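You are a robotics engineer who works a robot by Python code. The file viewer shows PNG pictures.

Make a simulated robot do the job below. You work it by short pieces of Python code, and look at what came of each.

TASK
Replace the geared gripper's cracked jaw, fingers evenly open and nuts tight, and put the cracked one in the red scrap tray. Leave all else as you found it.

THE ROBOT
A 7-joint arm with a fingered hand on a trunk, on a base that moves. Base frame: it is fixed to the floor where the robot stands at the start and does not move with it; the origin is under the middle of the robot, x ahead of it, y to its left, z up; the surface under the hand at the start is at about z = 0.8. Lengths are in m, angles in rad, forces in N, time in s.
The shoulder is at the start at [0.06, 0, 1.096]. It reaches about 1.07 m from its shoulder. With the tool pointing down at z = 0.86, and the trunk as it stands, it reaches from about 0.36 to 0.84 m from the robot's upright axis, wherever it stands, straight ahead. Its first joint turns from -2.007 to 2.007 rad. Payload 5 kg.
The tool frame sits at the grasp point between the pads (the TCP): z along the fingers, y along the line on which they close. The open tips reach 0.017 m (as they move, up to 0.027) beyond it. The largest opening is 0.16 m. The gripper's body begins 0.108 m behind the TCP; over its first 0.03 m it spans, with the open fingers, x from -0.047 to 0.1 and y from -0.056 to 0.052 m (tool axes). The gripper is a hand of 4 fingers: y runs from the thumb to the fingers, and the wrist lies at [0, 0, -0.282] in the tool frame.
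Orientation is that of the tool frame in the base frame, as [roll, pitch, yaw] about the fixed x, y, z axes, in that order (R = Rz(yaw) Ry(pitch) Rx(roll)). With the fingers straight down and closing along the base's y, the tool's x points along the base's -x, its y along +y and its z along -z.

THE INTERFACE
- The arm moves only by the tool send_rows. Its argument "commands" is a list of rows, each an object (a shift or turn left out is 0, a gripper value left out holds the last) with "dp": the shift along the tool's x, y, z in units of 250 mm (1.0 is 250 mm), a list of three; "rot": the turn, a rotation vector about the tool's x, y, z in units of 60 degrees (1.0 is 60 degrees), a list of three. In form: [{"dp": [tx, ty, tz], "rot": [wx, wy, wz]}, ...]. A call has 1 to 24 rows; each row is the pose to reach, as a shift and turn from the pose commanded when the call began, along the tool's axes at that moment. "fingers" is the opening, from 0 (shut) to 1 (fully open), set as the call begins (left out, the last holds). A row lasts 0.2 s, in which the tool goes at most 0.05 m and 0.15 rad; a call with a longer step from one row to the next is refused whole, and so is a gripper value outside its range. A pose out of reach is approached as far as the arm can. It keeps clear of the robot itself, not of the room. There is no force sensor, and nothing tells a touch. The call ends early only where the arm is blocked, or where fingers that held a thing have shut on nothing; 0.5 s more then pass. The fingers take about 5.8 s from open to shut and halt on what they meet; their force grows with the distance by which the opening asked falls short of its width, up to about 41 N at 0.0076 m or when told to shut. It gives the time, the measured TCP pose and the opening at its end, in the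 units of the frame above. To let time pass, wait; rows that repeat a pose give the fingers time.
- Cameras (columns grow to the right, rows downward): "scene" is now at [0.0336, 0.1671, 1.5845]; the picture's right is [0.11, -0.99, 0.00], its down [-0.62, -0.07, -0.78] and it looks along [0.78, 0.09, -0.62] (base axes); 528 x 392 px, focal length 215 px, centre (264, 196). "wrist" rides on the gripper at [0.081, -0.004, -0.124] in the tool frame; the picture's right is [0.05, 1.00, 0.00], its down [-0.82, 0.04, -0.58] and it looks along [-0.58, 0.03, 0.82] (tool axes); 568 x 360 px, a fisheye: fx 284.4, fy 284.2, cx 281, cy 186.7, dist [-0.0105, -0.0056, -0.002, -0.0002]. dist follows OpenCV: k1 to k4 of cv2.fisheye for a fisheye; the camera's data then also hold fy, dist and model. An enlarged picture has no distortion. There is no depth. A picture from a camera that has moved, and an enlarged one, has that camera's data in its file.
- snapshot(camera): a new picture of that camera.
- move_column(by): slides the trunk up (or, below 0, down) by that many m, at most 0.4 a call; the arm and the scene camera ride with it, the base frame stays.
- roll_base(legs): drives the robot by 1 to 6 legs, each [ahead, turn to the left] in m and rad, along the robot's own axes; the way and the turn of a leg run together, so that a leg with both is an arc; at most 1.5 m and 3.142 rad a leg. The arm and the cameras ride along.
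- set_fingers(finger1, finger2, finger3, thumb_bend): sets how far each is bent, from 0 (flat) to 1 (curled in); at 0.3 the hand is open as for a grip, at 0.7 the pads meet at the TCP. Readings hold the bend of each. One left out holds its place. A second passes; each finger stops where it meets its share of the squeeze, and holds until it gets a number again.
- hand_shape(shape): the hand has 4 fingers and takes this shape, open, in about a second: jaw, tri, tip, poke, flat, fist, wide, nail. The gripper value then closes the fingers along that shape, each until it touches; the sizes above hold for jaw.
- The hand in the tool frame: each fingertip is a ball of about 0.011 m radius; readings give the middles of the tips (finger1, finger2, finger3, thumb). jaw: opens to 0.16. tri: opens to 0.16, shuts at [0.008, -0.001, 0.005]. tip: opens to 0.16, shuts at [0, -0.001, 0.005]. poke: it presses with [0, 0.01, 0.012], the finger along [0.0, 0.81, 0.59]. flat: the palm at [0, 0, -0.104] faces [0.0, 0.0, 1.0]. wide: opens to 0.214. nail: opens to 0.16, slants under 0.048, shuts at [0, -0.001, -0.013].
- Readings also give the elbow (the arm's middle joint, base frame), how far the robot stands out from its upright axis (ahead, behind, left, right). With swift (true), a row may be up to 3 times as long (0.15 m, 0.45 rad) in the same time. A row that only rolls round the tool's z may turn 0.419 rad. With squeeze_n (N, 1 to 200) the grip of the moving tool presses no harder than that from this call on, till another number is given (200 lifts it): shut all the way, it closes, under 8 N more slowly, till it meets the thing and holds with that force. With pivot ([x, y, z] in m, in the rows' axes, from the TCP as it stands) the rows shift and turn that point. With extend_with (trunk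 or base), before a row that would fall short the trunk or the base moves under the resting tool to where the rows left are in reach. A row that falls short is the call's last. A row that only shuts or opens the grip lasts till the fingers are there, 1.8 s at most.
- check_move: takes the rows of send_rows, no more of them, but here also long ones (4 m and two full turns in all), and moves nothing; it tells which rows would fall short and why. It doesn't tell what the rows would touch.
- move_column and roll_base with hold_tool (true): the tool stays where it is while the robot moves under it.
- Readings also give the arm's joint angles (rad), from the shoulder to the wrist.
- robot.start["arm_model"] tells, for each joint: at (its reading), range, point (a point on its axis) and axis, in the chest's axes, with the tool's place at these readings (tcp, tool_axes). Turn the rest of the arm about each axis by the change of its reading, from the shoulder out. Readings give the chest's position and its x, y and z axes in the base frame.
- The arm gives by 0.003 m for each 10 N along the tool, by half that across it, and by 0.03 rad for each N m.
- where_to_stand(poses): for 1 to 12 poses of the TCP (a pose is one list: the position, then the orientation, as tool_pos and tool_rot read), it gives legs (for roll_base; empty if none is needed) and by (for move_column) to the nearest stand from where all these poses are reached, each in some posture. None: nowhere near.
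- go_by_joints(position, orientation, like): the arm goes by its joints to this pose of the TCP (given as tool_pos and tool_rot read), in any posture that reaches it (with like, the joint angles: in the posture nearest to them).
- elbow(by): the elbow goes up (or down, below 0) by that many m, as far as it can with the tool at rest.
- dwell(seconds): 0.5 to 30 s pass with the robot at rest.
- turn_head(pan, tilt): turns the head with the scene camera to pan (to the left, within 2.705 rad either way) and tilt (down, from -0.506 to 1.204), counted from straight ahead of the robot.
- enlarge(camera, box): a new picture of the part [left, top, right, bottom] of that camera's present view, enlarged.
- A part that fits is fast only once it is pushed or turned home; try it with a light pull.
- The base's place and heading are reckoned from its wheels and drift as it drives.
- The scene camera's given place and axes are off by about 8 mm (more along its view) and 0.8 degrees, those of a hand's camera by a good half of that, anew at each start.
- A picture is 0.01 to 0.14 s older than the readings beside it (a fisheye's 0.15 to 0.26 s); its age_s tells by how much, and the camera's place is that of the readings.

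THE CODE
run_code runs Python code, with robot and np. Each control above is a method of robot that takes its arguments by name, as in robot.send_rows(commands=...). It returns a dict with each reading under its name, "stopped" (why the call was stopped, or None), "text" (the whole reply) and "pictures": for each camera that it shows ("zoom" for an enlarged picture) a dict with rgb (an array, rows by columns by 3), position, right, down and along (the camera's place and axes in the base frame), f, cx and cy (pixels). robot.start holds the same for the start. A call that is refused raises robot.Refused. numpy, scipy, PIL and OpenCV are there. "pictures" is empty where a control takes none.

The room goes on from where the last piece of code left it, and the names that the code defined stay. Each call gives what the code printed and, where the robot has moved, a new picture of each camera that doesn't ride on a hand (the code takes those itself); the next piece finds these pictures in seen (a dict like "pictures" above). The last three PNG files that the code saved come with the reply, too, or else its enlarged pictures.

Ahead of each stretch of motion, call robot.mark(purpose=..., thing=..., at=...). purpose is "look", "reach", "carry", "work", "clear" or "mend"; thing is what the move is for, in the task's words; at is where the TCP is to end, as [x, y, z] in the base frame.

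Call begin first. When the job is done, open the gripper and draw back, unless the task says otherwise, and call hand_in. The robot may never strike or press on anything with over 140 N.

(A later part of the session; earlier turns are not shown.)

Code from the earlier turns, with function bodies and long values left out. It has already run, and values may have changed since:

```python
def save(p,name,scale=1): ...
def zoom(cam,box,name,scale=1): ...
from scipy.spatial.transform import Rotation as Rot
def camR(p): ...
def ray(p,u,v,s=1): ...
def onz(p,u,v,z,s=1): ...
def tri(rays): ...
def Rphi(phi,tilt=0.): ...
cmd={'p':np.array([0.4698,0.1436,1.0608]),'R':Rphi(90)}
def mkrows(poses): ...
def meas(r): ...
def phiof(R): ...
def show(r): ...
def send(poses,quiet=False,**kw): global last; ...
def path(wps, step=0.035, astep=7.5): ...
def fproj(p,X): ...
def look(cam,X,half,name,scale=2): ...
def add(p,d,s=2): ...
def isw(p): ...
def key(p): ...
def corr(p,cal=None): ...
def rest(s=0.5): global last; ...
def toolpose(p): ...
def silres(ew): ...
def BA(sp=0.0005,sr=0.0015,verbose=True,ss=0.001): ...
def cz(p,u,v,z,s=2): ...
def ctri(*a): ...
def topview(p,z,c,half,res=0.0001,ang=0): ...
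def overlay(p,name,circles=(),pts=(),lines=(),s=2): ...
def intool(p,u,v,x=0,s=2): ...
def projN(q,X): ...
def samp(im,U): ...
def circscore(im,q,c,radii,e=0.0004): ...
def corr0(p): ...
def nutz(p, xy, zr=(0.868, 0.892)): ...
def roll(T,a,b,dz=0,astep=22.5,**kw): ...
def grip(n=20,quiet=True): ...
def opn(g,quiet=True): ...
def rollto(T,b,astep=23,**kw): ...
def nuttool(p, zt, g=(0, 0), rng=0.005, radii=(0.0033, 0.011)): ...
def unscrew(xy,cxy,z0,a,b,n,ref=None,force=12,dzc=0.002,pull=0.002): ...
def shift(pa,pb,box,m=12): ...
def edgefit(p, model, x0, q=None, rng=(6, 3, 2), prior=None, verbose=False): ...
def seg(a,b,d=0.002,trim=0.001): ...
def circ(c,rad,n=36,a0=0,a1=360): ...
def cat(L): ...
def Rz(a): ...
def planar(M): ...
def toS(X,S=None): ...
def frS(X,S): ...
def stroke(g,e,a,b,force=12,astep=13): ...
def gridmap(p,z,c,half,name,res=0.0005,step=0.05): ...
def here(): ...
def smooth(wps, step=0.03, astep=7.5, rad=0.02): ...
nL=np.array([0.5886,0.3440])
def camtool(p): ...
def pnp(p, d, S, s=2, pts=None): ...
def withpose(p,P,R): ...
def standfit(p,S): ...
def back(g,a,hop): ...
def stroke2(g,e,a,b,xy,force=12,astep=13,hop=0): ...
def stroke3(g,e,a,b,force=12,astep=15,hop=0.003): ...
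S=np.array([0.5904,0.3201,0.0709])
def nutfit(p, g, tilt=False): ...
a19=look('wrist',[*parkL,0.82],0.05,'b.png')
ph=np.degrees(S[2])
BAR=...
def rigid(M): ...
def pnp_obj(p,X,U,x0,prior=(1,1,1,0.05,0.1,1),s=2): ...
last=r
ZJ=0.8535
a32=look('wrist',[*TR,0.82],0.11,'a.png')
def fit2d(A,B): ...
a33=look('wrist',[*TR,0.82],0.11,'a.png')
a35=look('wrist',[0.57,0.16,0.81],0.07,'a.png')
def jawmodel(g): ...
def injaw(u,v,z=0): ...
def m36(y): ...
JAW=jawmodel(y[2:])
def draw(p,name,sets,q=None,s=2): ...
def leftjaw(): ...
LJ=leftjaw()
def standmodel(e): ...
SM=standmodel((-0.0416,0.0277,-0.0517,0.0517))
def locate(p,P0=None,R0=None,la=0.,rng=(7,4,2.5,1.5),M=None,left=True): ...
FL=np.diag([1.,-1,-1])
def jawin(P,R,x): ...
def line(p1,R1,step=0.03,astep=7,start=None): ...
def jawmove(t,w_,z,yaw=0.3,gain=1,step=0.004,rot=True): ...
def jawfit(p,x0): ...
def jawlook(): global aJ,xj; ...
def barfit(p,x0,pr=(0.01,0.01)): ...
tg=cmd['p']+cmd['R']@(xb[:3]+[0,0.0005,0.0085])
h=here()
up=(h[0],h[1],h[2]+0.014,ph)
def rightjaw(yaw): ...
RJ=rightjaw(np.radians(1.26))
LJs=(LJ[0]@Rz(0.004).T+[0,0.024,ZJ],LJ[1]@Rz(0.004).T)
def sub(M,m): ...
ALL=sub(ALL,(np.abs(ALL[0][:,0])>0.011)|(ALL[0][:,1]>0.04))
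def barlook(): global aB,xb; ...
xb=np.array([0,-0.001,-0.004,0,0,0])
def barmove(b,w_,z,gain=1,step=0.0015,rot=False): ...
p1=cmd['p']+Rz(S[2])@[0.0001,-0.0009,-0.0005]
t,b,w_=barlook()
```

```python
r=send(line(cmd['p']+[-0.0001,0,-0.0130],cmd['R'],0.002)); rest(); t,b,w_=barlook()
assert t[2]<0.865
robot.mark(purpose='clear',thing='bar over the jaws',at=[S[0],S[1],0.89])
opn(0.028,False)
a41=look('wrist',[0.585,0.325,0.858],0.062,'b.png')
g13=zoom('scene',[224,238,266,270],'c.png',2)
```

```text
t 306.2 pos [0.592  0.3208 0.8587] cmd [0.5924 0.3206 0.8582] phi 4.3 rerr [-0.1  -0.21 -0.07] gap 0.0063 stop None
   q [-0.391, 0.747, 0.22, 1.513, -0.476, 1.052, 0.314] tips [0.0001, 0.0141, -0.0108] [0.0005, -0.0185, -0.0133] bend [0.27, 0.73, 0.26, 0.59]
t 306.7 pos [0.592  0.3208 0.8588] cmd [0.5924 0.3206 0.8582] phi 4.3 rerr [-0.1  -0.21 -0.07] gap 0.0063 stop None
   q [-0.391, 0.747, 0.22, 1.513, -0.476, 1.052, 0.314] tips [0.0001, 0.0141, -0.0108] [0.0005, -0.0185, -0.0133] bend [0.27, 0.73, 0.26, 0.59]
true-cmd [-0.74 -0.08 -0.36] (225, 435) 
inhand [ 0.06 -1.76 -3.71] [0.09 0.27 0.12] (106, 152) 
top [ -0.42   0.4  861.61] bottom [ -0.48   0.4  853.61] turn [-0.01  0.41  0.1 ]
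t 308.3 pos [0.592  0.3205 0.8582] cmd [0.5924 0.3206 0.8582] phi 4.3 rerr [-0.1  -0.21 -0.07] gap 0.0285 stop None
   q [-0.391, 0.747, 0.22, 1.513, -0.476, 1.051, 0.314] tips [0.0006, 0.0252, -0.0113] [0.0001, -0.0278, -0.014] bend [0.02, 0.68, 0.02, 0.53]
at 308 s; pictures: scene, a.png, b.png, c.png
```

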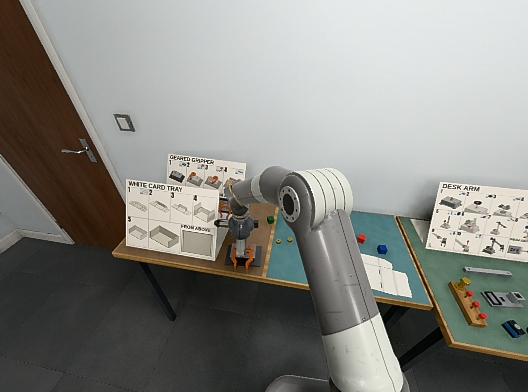

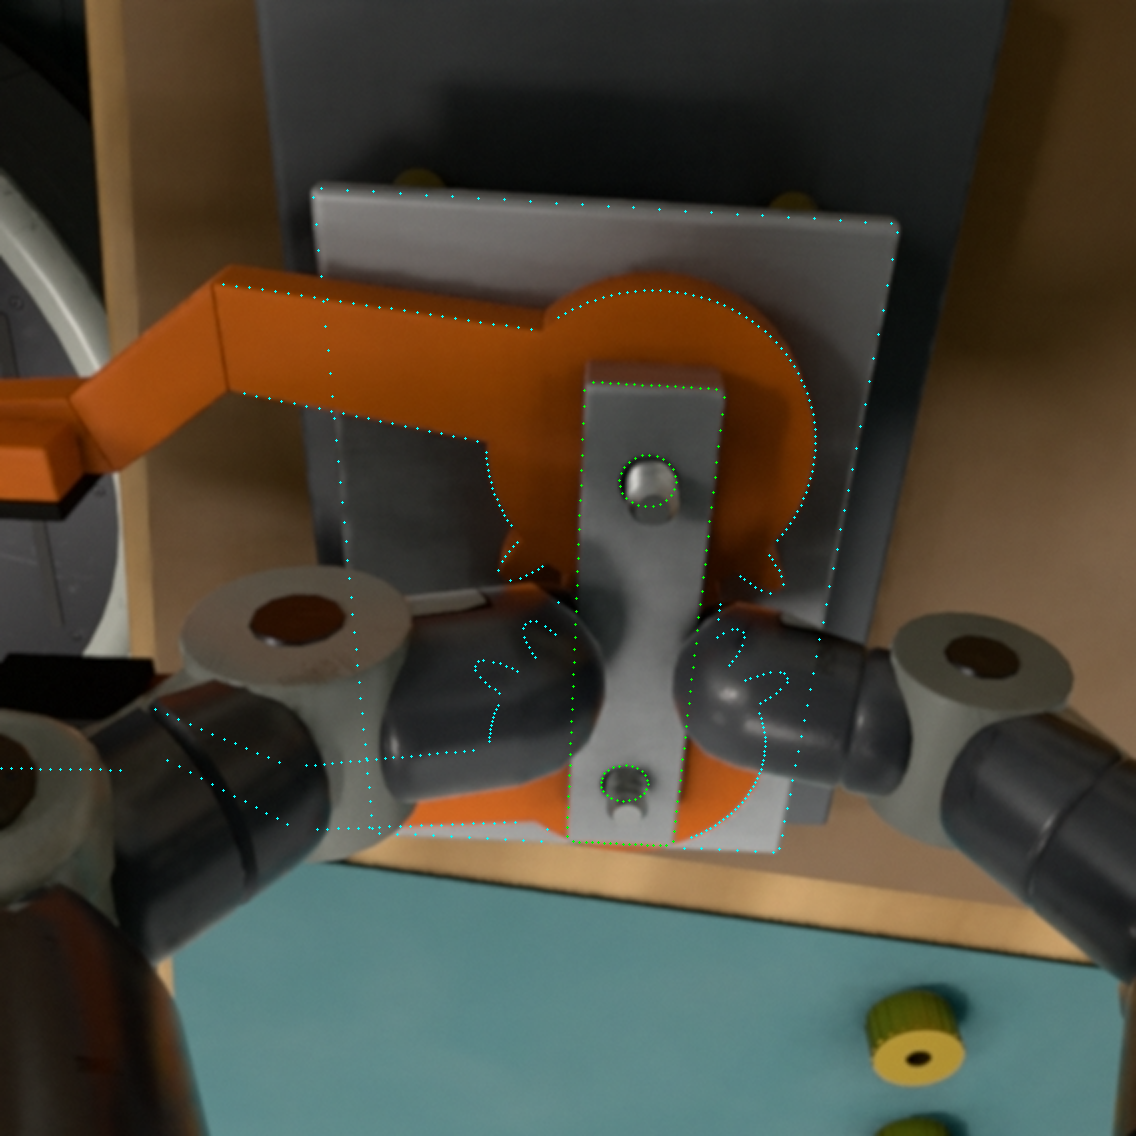

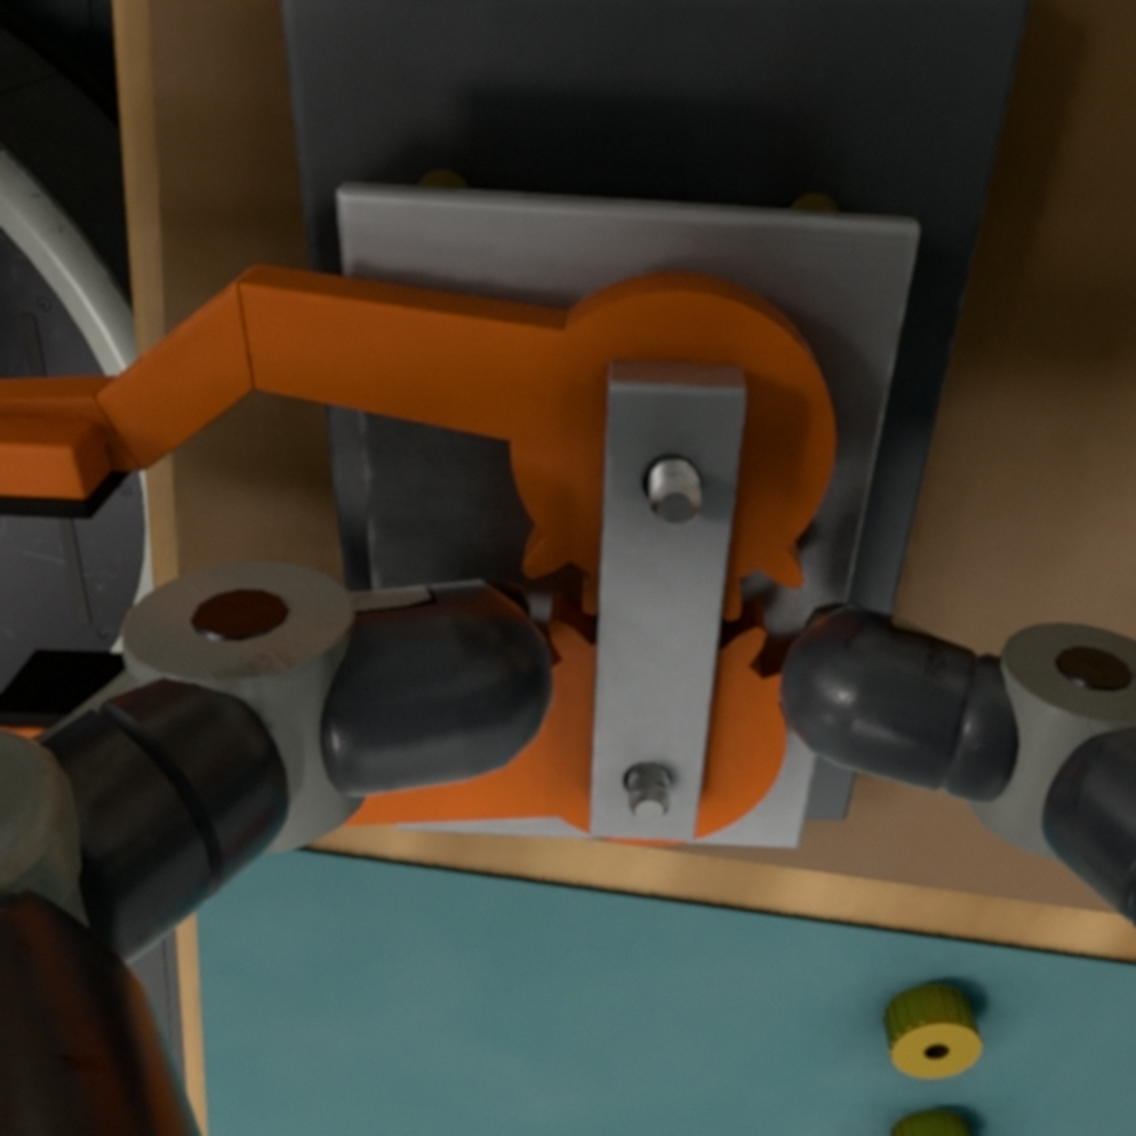

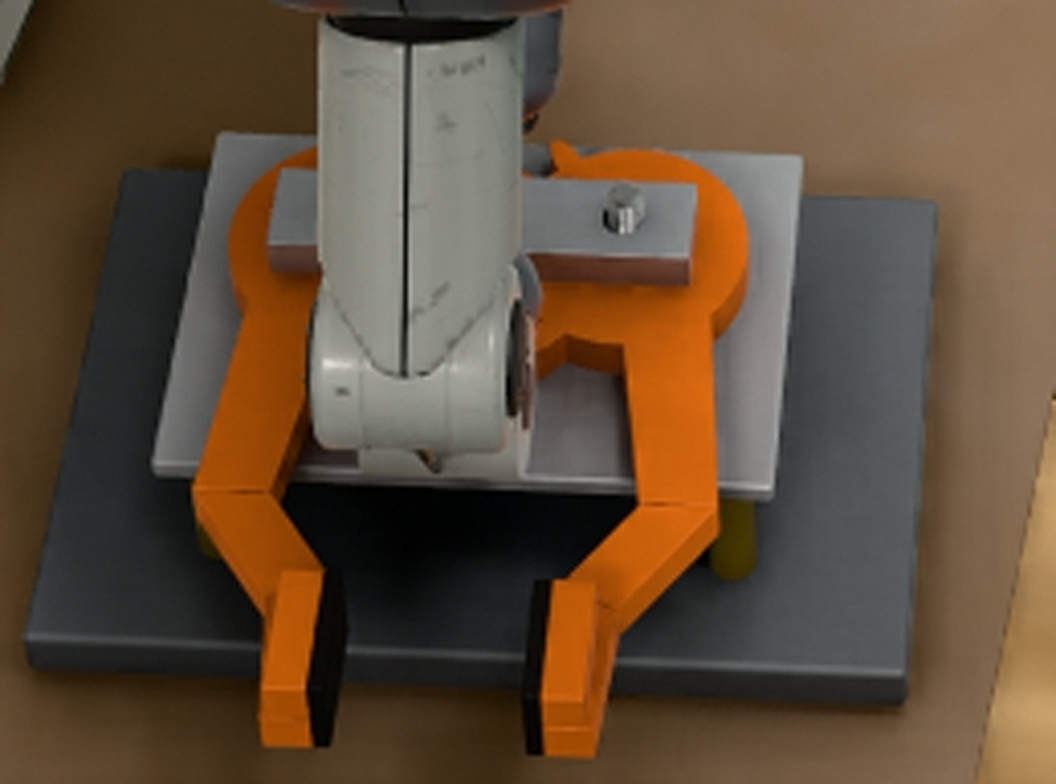

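```python
print('knuckle',intool(a32,222,662,0.015),intool(a32,131,690,0.015),intool(a33,243,661,0.015),intool(a33,159,690,0.015),intool(a35,219,975,0.015))
xn,ok=nutfit(a19,(0.001,-0.001,0.0057)); P,R=toolpose(a19); NL=P+R@xn; print(xn,ok,NL)
robot.mark(purpose='reach',thing='left nut',at=[NL[0],NL[1],0.802])
h=here()
r=send(smooth([h,(h[0],h[1],0.895,ph),(NL[0],NL[1],0.875,12),(NL[0],NL[1],0.822,12)],0.028,rad=0.018),fingers=0.032/0.16)
rest()
def nutfind(p,g,tilt=False):
    s,x,y=nuttool(p,g[2],g[:2],0.004); return nutfit(p,(x,y,g[2]),tilt)
a42=look('wrist',NL,0.045,'a.png'); P,R=toolpose(a42); xn,ok=nutfind(a42,R.T@(np.r_[NL[:2],0.8143]-P)); print(xn,ok,P)
g14=zoom('scene',[224,238,266,270],'c.png',2); print(standfit(g14,S))
```

```text
knuckle [ 0.015  -0.0653 -0.0548] [ 0.015  -0.076  -0.0623] [ 0.015  -0.0686 -0.0571] [ 0.015  -0.0787 -0.0652] [ 0.015  -0.0788 -0.0659]
[ 0.0004 -0.0006  0.006 ] (67, 68) [0.6982 0.1255 0.8131]
t 311.2 pos [0.6987 0.1242 0.8224] cmd [0.6982 0.1255 0.822 ] phi 12.0 rerr [-0.02  0.09 -0.01] gap 0.0321 stop None
   q [-0.063, 0.867, 0.201, 1.388, -0.478, 1.061, -0.182] tips [-0.0005, 0.0269, -0.0114] [-0.0004, -0.0283, -0.0139] bend [0.01, 0.67, 0.01, 0.52]
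t 311.7 pos [0.6986 0.1244 0.8225] cmd [0.6982 0.1255 0.822 ] phi 12.0 rerr [-0.01  0.03 -0.01] gap 0.0321 stop None
   q [-0.063, 0.867, 0.201, 1.388, -0.478, 1.059, -0.18] tips [-0.0005, 0.0269, -0.0114] [-0.0004, -0.0283, -0.0139] bend [0.01, 0.67, 0.01, 0.52]
[ 0.0001 -0.0013  0.008 ] (68, 68) [0.6988 0.1236 0.8228]
(array([0.5903, 0.32  , 0.068 ]), (187, 291))
at 312 s; pictures: scene, a.png, c.png
```

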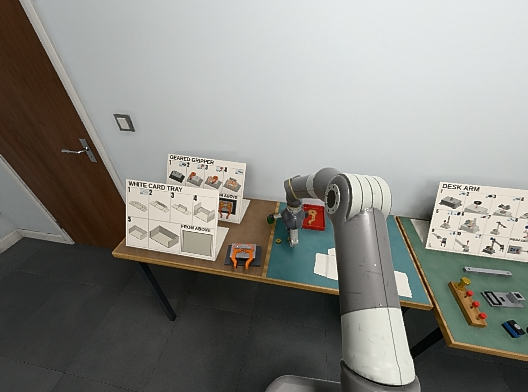

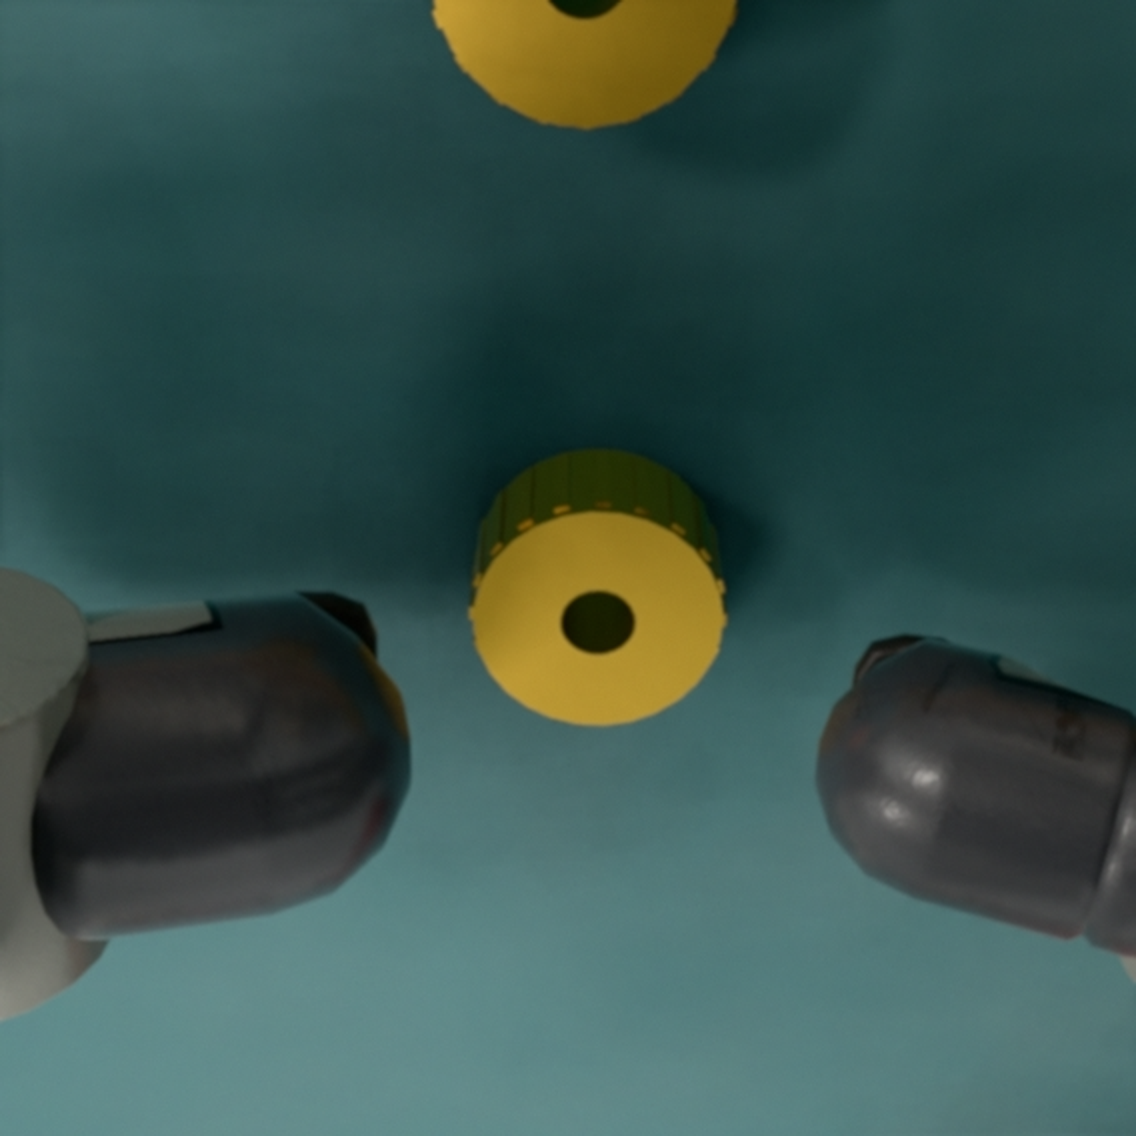

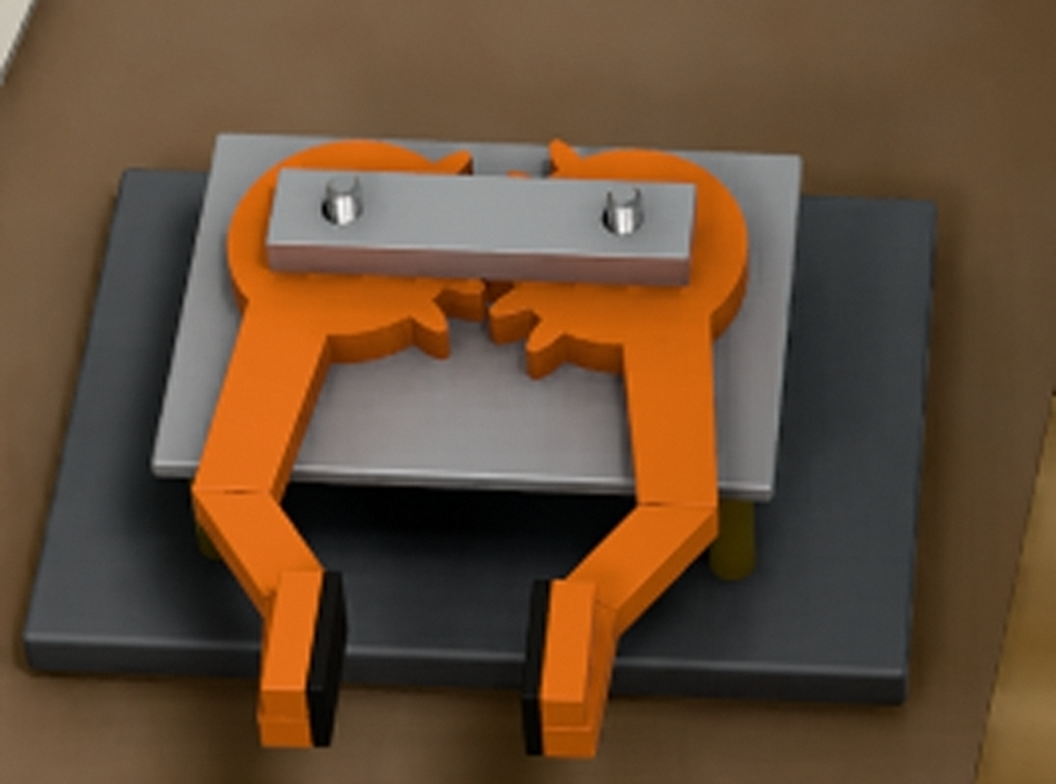

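```python
tg=cmd['p']+cmd['R']@(xn+[-0.0003,0.0006,0.0135])
r=send(path([here(),(*tg,12)],0.0045))
r=grip(8,False)
a43=look('wrist',NL,0.045,'a.png'); print(nutfind(a43,(0,-0.001,-0.0125),True))
robot.mark(purpose='carry',thing='left nut',at=[*nL,0.867])
h=here(); r=send(path([h,(h[0],h[1],h[2]+0.014,12)],0.005))
a44=look('wrist',NL+[0,0,0.012],0.04,'b.png'); print(nutfind(a44,(0,-0.001,-0.0115),True))
b44=look('scene',NL+[0,0,0.012],0.05,'c.png')
```

```text
t 313.2 pos [0.6985 0.1253 0.8013] cmd [0.6976 0.1252 0.8005] phi 12.0 rerr [-0.01  0.03 -0.01] gap 0.0323 stop None
   q [-0.068, 0.902, 0.195, 1.384, -0.473, 1.023, -0.164] tips [-0.0005, 0.0269, -0.0114] [-0.0004, -0.0283, -0.0139] bend [0.01, 0.67, 0.01, 0.52]
t 314.7 pos [0.6986 0.1241 0.8012] cmd [0.6976 0.1252 0.8005] phi 12.0 rerr [ 0.03 -0.44  0.04] gap 0.0171 stop None
   q [-0.066, 0.897, 0.197, 1.391, -0.471, 1.012, -0.159] tips [0.0, 0.017, -0.0129] [-0.0001, -0.0223, -0.0152] bend [0.08, 0.72, 0.08, 0.55]
(array([-0.0016, -0.0019, -0.0134,  0.0002, -0.0026]), (68, 68))
t 315.8 pos [0.6972 0.1248 0.8149] cmd [0.6976 0.1252 0.8145] phi 12.0 rerr [ 0.05  0.05 -0.01] gap 0.0162 stop None
   q [-0.066, 0.876, 0.197, 1.393, -0.475, 1.042, -0.173] tips [-0.0003, 0.0173, -0.0113] [-0.0004, -0.0219, -0.014] bend [0.18, 0.72, 0.23, 0.56]
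(array([-0.0016, -0.0018, -0.0133, -0.001 ,  0.0017]), (68, 68))
at 316 s; pictures: scene, a.png, b.png, c.png
```

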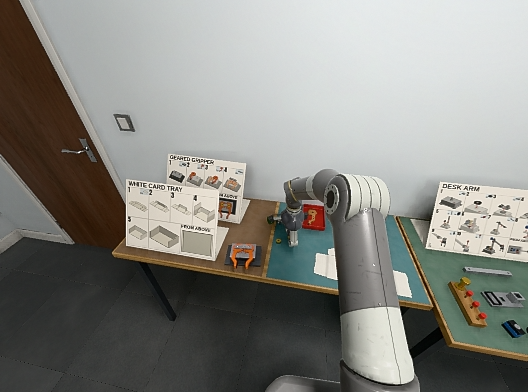

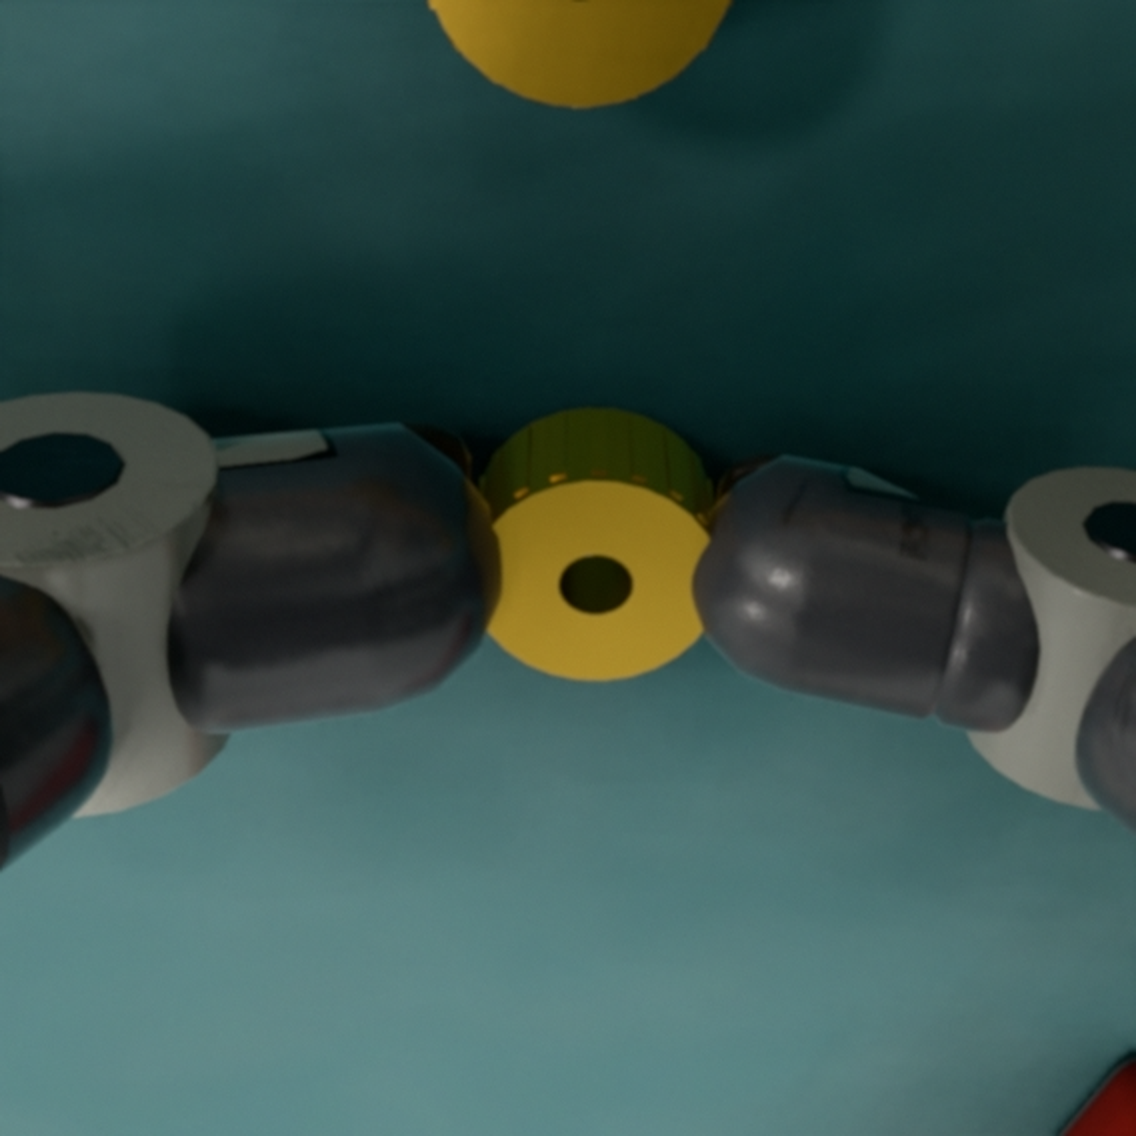

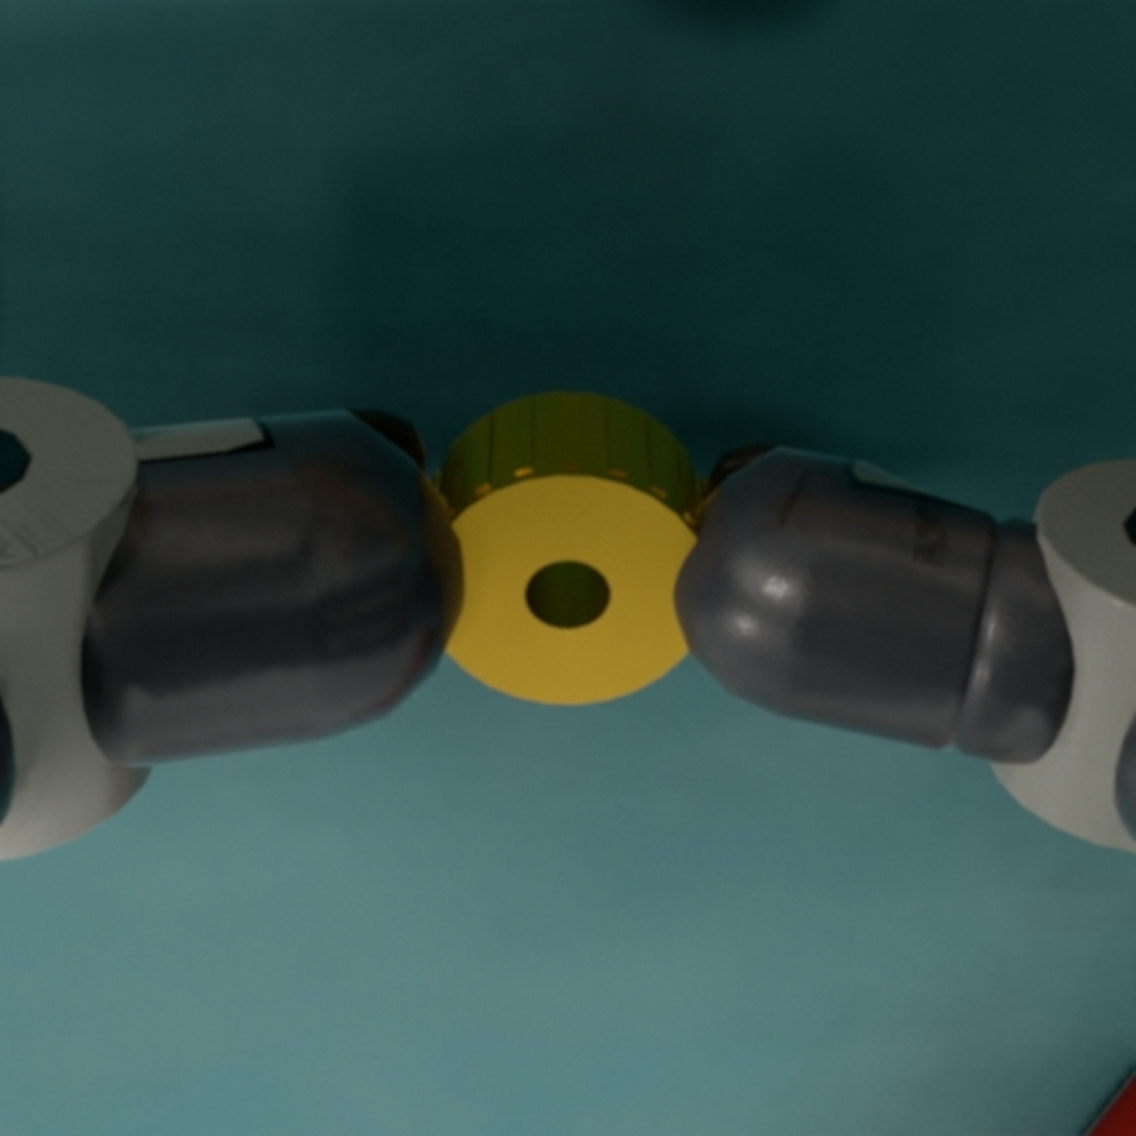

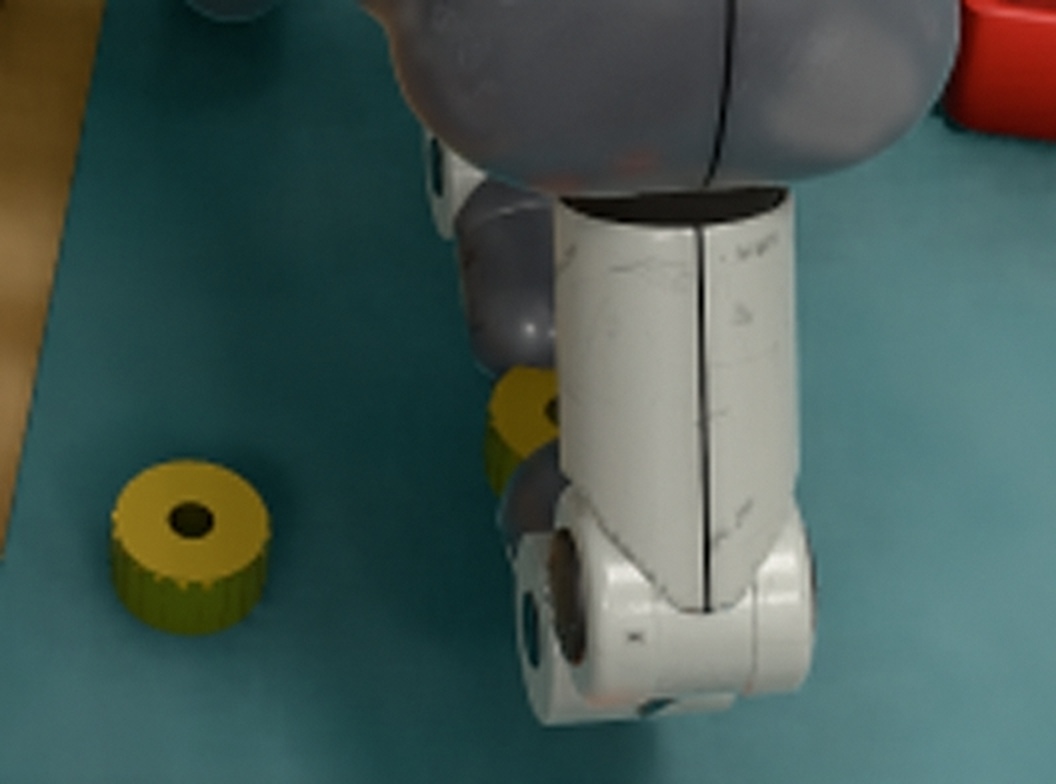

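```python
xn=nutfind(a44,(-0.0016,-0.0018,-0.0133),True)[0]
nL=frS([0,0.024,0],S)[:2]; nR=frS([0,-0.024,0],S)[:2]
T=np.r_[nL,0.868+0.012+0.0055]-Rphi(35)@xn[:3]
h=here(); r=send(smooth([h,(h[0],h[1],0.885,14),(T[0],T[1]-0.012,0.90,30),(T[0],T[1],0.886,34),(*T,35)],0.025))
rest()
ALL2=cat([SM,RJ,LJs]); m_=(np.abs(ALL2[0][:,0])>0.011)|(np.abs(ALL2[0][:,1])>0.04)|(ALL2[0][:,2]>0.867); ALL2=sub(ALL2,m_)
def nutlook(v,name='a.png'):
    global xn,aN
    c=frS([-0.008,v*0.8,0.862],S); aN=look('wrist',c,0.06,name)
    M=sub(ALL2,np.hypot(ALL2[0][:,0],ALL2[0][:,1]-v)>0.012)
    P,R,la,ok,X=locate(aN,M=M,left=False)
    zc=look('wrist',P+R@xn[:3],0.032,'b.png'); xn,ok2=nutfind(zc,xn[:3],True)
    Rn=R@Rot.from_rotvec([xn[3],xn[4],0]).as_matrix(); top=P+R@xn[:3]; bot=top+Rn@[0,0,0.012]; c=frS([0,v,0],S)
    print('true-cmd',((P-cmd['p'])*1000).round(2),ok,'inhand',(xn[:3]*1000).round(2),np.degrees(xn[3:]).round(2),ok2,'\n  top',((top-c)*1000).round(2),'bottom',((bot-c)*1000).round(2))
    draw(aN,name,[X]); return top-c,bot-c
t,b=nutlook(0.024)
```

```text
t 319.2 pos [0.589  0.3481 0.8721] cmd [0.5892 0.3464 0.8722] phi 34.7 rerr [ 0.03  0.06 -0.27] gap 0.0162 stop None
   q [-0.367, 0.768, 0.321, 1.454, -0.576, 1.131, -0.155] tips [-0.0003, 0.0173, -0.0113] [-0.0004, -0.0219, -0.014] bend [0.27, 0.72, 0.27, 0.56]
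t 319.7 pos [0.5888 0.348  0.8723] cmd [0.5892 0.3464 0.8722] phi 34.7 rerr [ 0.07  0.   -0.27] gap 0.0162 stop None
   q [-0.367, 0.766, 0.321, 1.456, -0.576, 1.127, -0.155] tips [-0.0003, 0.0173, -0.0113] [-0.0004, -0.0219, -0.014] bend [0.27, 0.72, 0.27, 0.56]
true-cmd [-0.3   0.48  0.33] (229, 488) inhand [ -1.61  -1.75 -13.38] [-0.22  0.12] (67, 68) 
  top [ -0.2    0.57 885.92] bottom [ -0.27   0.59 873.92]
at 320 s; pictures: scene, b.png, a.png
```

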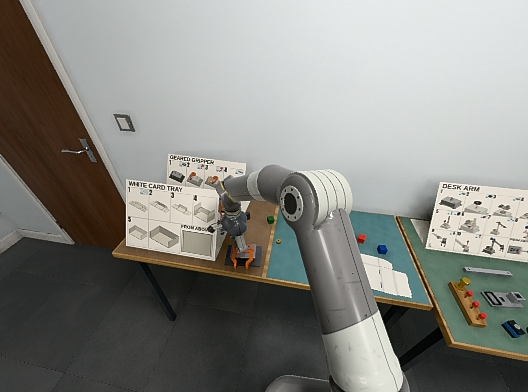

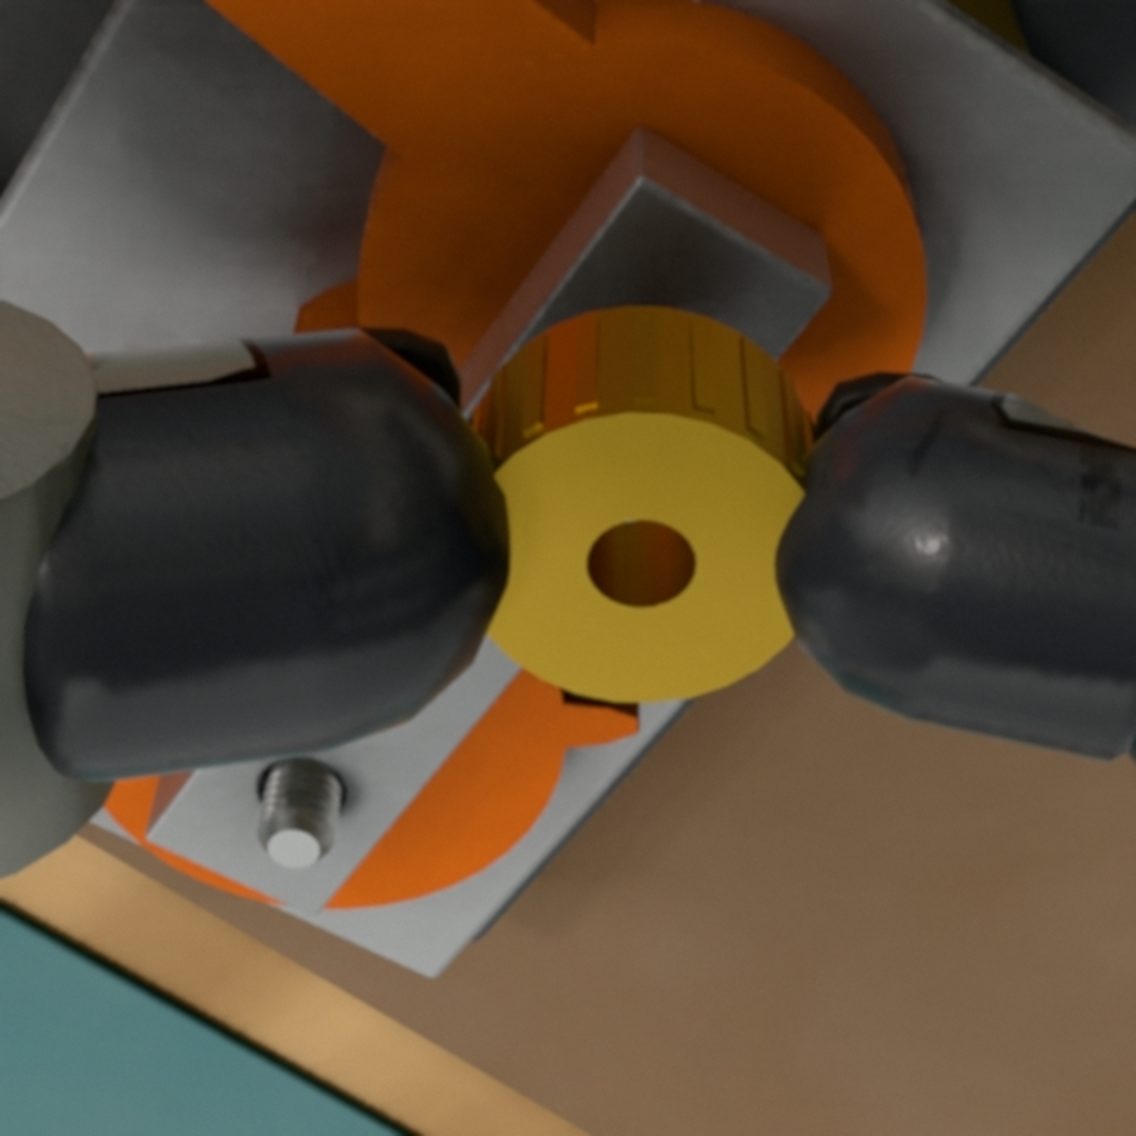

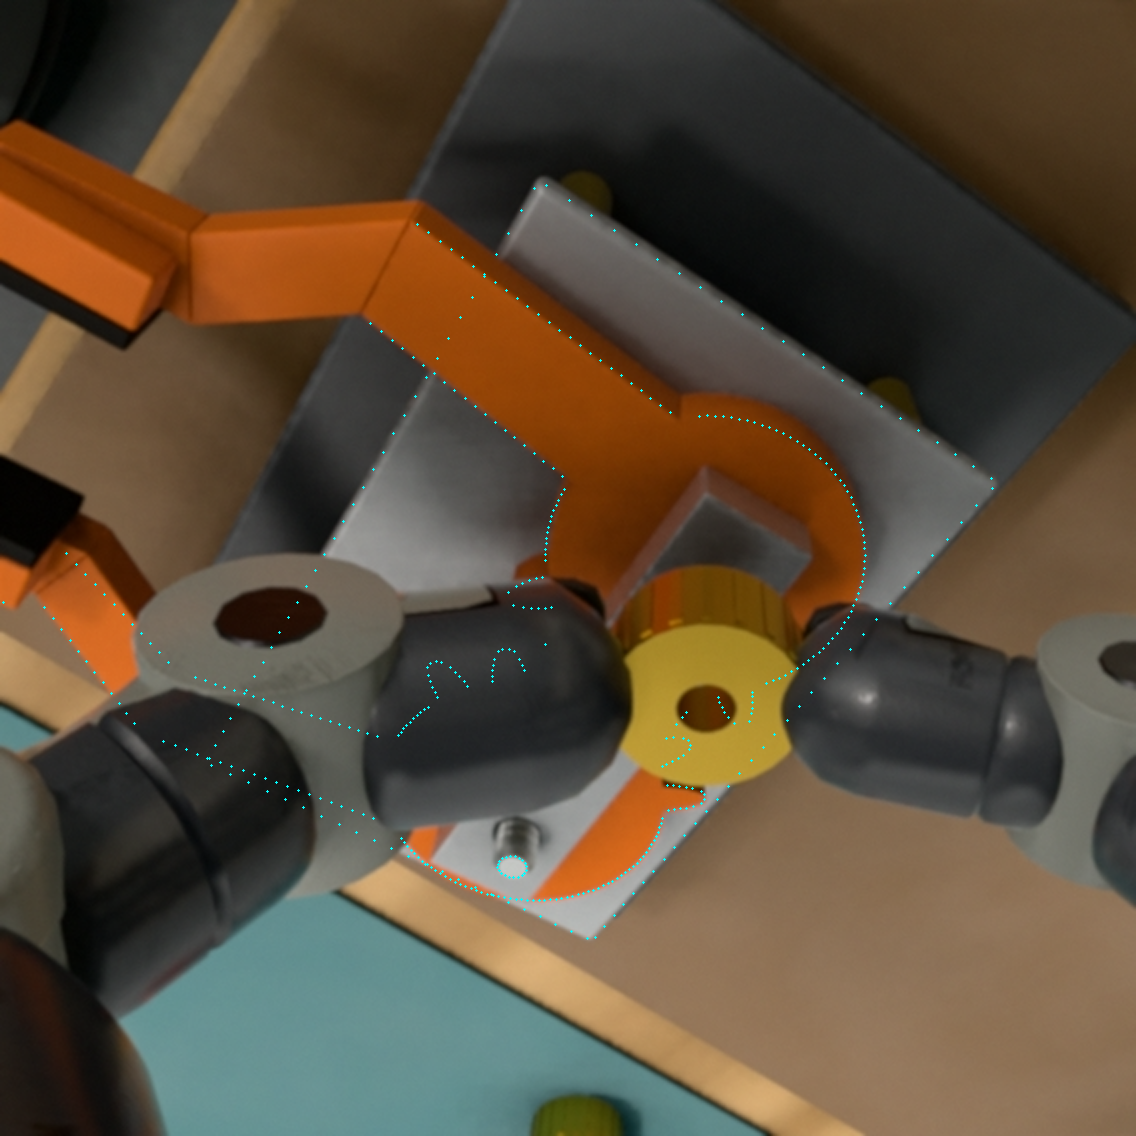

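```python
r=send(line(cmd['p']+[-b[0]*0.6,-b[1]*0.6,0.8655-b[2]],cmd['R'],0.0017)); rest(); t,b=nutlook(0.024)
```

```text
t 321.0 pos [0.5896 0.3463 0.8646] cmd [0.5894 0.3461 0.8638] phi 35.1 rerr [-0.13  0.09  0.13] gap 0.0158 stop None
   q [-0.365, 0.78, 0.319, 1.457, -0.576, 1.112, -0.155] tips [-0.0003, 0.0173, -0.0113] [-0.0004, -0.0219, -0.014] bend [0.27, 0.72, 0.27, 0.56]
t 321.5 pos [0.5896 0.3463 0.8646] cmd [0.5894 0.3461 0.8638] phi 35.2 rerr [-0.07 -0.01  0.25] gap 0.0158 stop None
   q [-0.365, 0.78, 0.319, 1.457, -0.576, 1.112, -0.155] tips [-0.0003, 0.0173, -0.0113] [-0.0004, -0.0219, -0.014] bend [0.27, 0.72, 0.27, 0.56]
true-cmd [ 0.32 -0.24 -0.23] (232, 488) inhand [ -1.94  -1.67 -13.22] [-0.17 -0.39] (68, 68) 
  top [  0.86  -0.7  876.79] bottom [  0.83  -0.81 864.79]
at 322 s; pictures: scene, b.png, a.png
```

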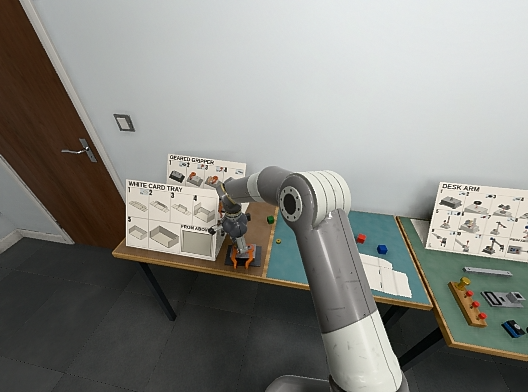

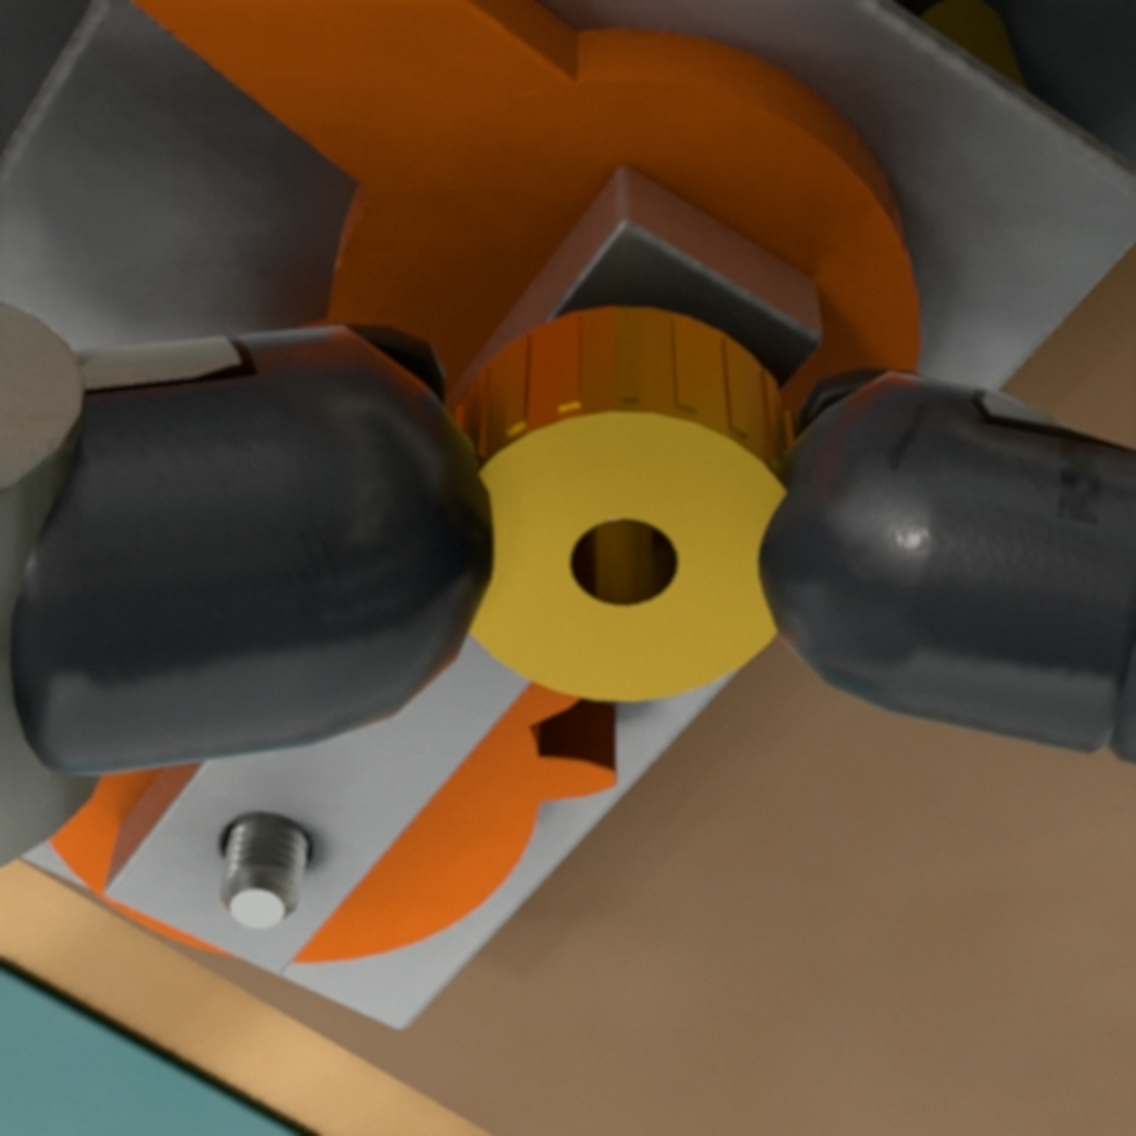

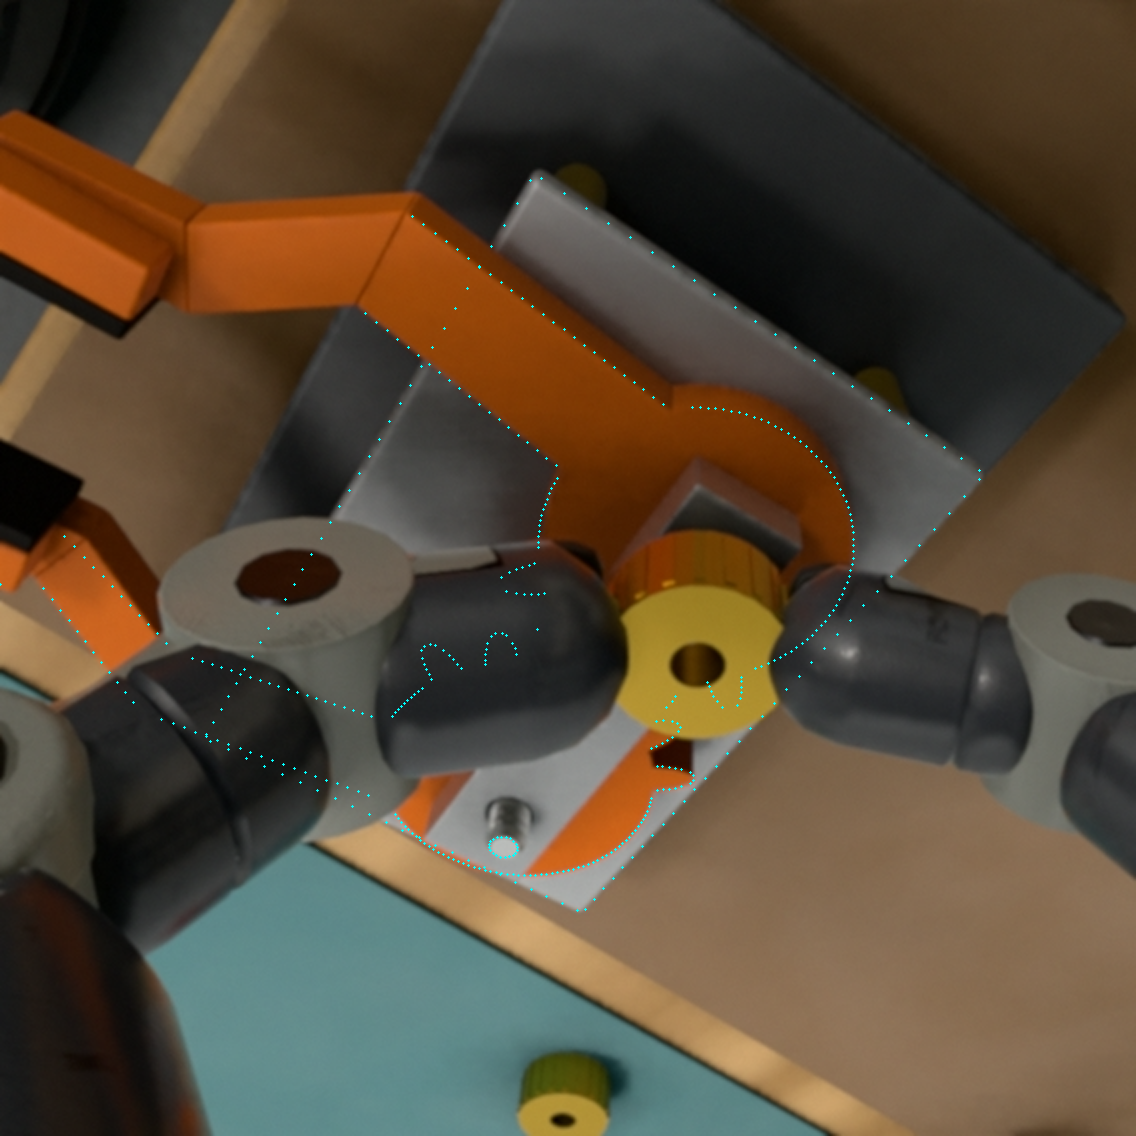

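```python
def nutheight(v,name='a.png'):
    global xn,aN,zc
    c=frS([-0.008,v*0.8,0.862],S); aN=look('wrist',c,0.06,name)
    M=sub(ALL2,(np.hypot(ALL2[0][:,0],ALL2[0][:,1]-v)>0.012)&(np.hypot(ALL2[0][:,0],ALL2[0][:,1]-0.024)>0.012))
    P,R,la,ok,X=max((locate(aN,P0,M=M,left=False) for P0 in (None,cmd['p'],meas(last)[0])),key=lambda a:a[3][0])
    zc=look('wrist',P+R@xn[:3],0.032,'b.png'); xn,ok2=nutfind(zc,xn[:3],True)
    o=P+R@camtool(zc)['position']; d=P+R@xn[:3]-o; c=frS([0,v,0],S); s=((c-o)[:2]@d[:2])/(d[:2]@d[:2]); top=o+s*d
    print('   nut top %.2f'%(top[2]*1000),'side',((top-c)[:2]*1000).round(2),'in tool',(R.T@(top-P)*1000).round(1),'tilt',np.degrees(xn[3:]).round(1),ok,ok2,'true-cmd',((P-cmd['p'])*1000).round(1))
    draw(aN,name,[X]); return top[2],R.T@(top-P)
def turn(b,dz,axis,astep=14,**kw):
    # about the vertical through the tool point 'axis'
    a=phiof(cmd['R']); c=cmd['p']+cmd['R']@axis; n=int(np.ceil(abs(b-a)/astep))
    return send([(c+[0,0,dz*min(1,(i+1)/n)]-Rphi(a+(b-a)*i/n)@axis,Rphi(a+(b-a)*i/n)) for i in range(1,n+1)],swift=True,**kw)
z,ax=nutheight(0.024)
robot.mark(purpose='work',thing='left nut',at=[*nL,0.861])
r=turn(-92,-0.0004,ax,astep=11); rest(); z,ax=nutheight(0.024)
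b45=look('scene',[0.60,0.37,0.91],0.10,'c.png')
```

```text
nut top 878.13 side [0.19 0.15] in tool [ -0.9  -1.7 -14.7] tilt [-0.1 -0.2] (246, 488) (68, 68) true-cmd [ 0.3 -0.2 -0.3]
t 324.3 pos [0.5896 0.3416 0.8641] cmd [0.5893 0.3426 0.8634] phi -92.2 rerr [ 0.03 -0.   -0.18] gap 0.0163 stop None
   q [-0.688, 0.759, -0.173, 1.466, -0.143, 1.087, 1.787] tips [-0.0006, 0.0173, -0.0127] [-0.0004, -0.0219, -0.014] bend [0.27, 0.72, 0.27, 0.56]
t 324.8 pos [0.5896 0.3415 0.864 ] cmd [0.5893 0.3426 0.8634] phi -91.9 rerr [-0.02  0.    0.11] gap 0.0163 stop None
   q [-0.689, 0.759, -0.173, 1.466, -0.147, 1.087, 1.784] tips [-0.0006, 0.0173, -0.0127] [-0.0004, -0.0219, -0.014] bend [0.27, 0.72, 0.27, 0.56]
   nut top 877.20 side [ 0.   -0.08] in tool [ -1.3  -2.  -14.3] tilt [ 0.3 -0.3] (202, 488) (68, 68) true-cmd [ 0.6 -0.7 -0.5]
at 325 s; pictures: scene, b.png, a.png, c.png
```

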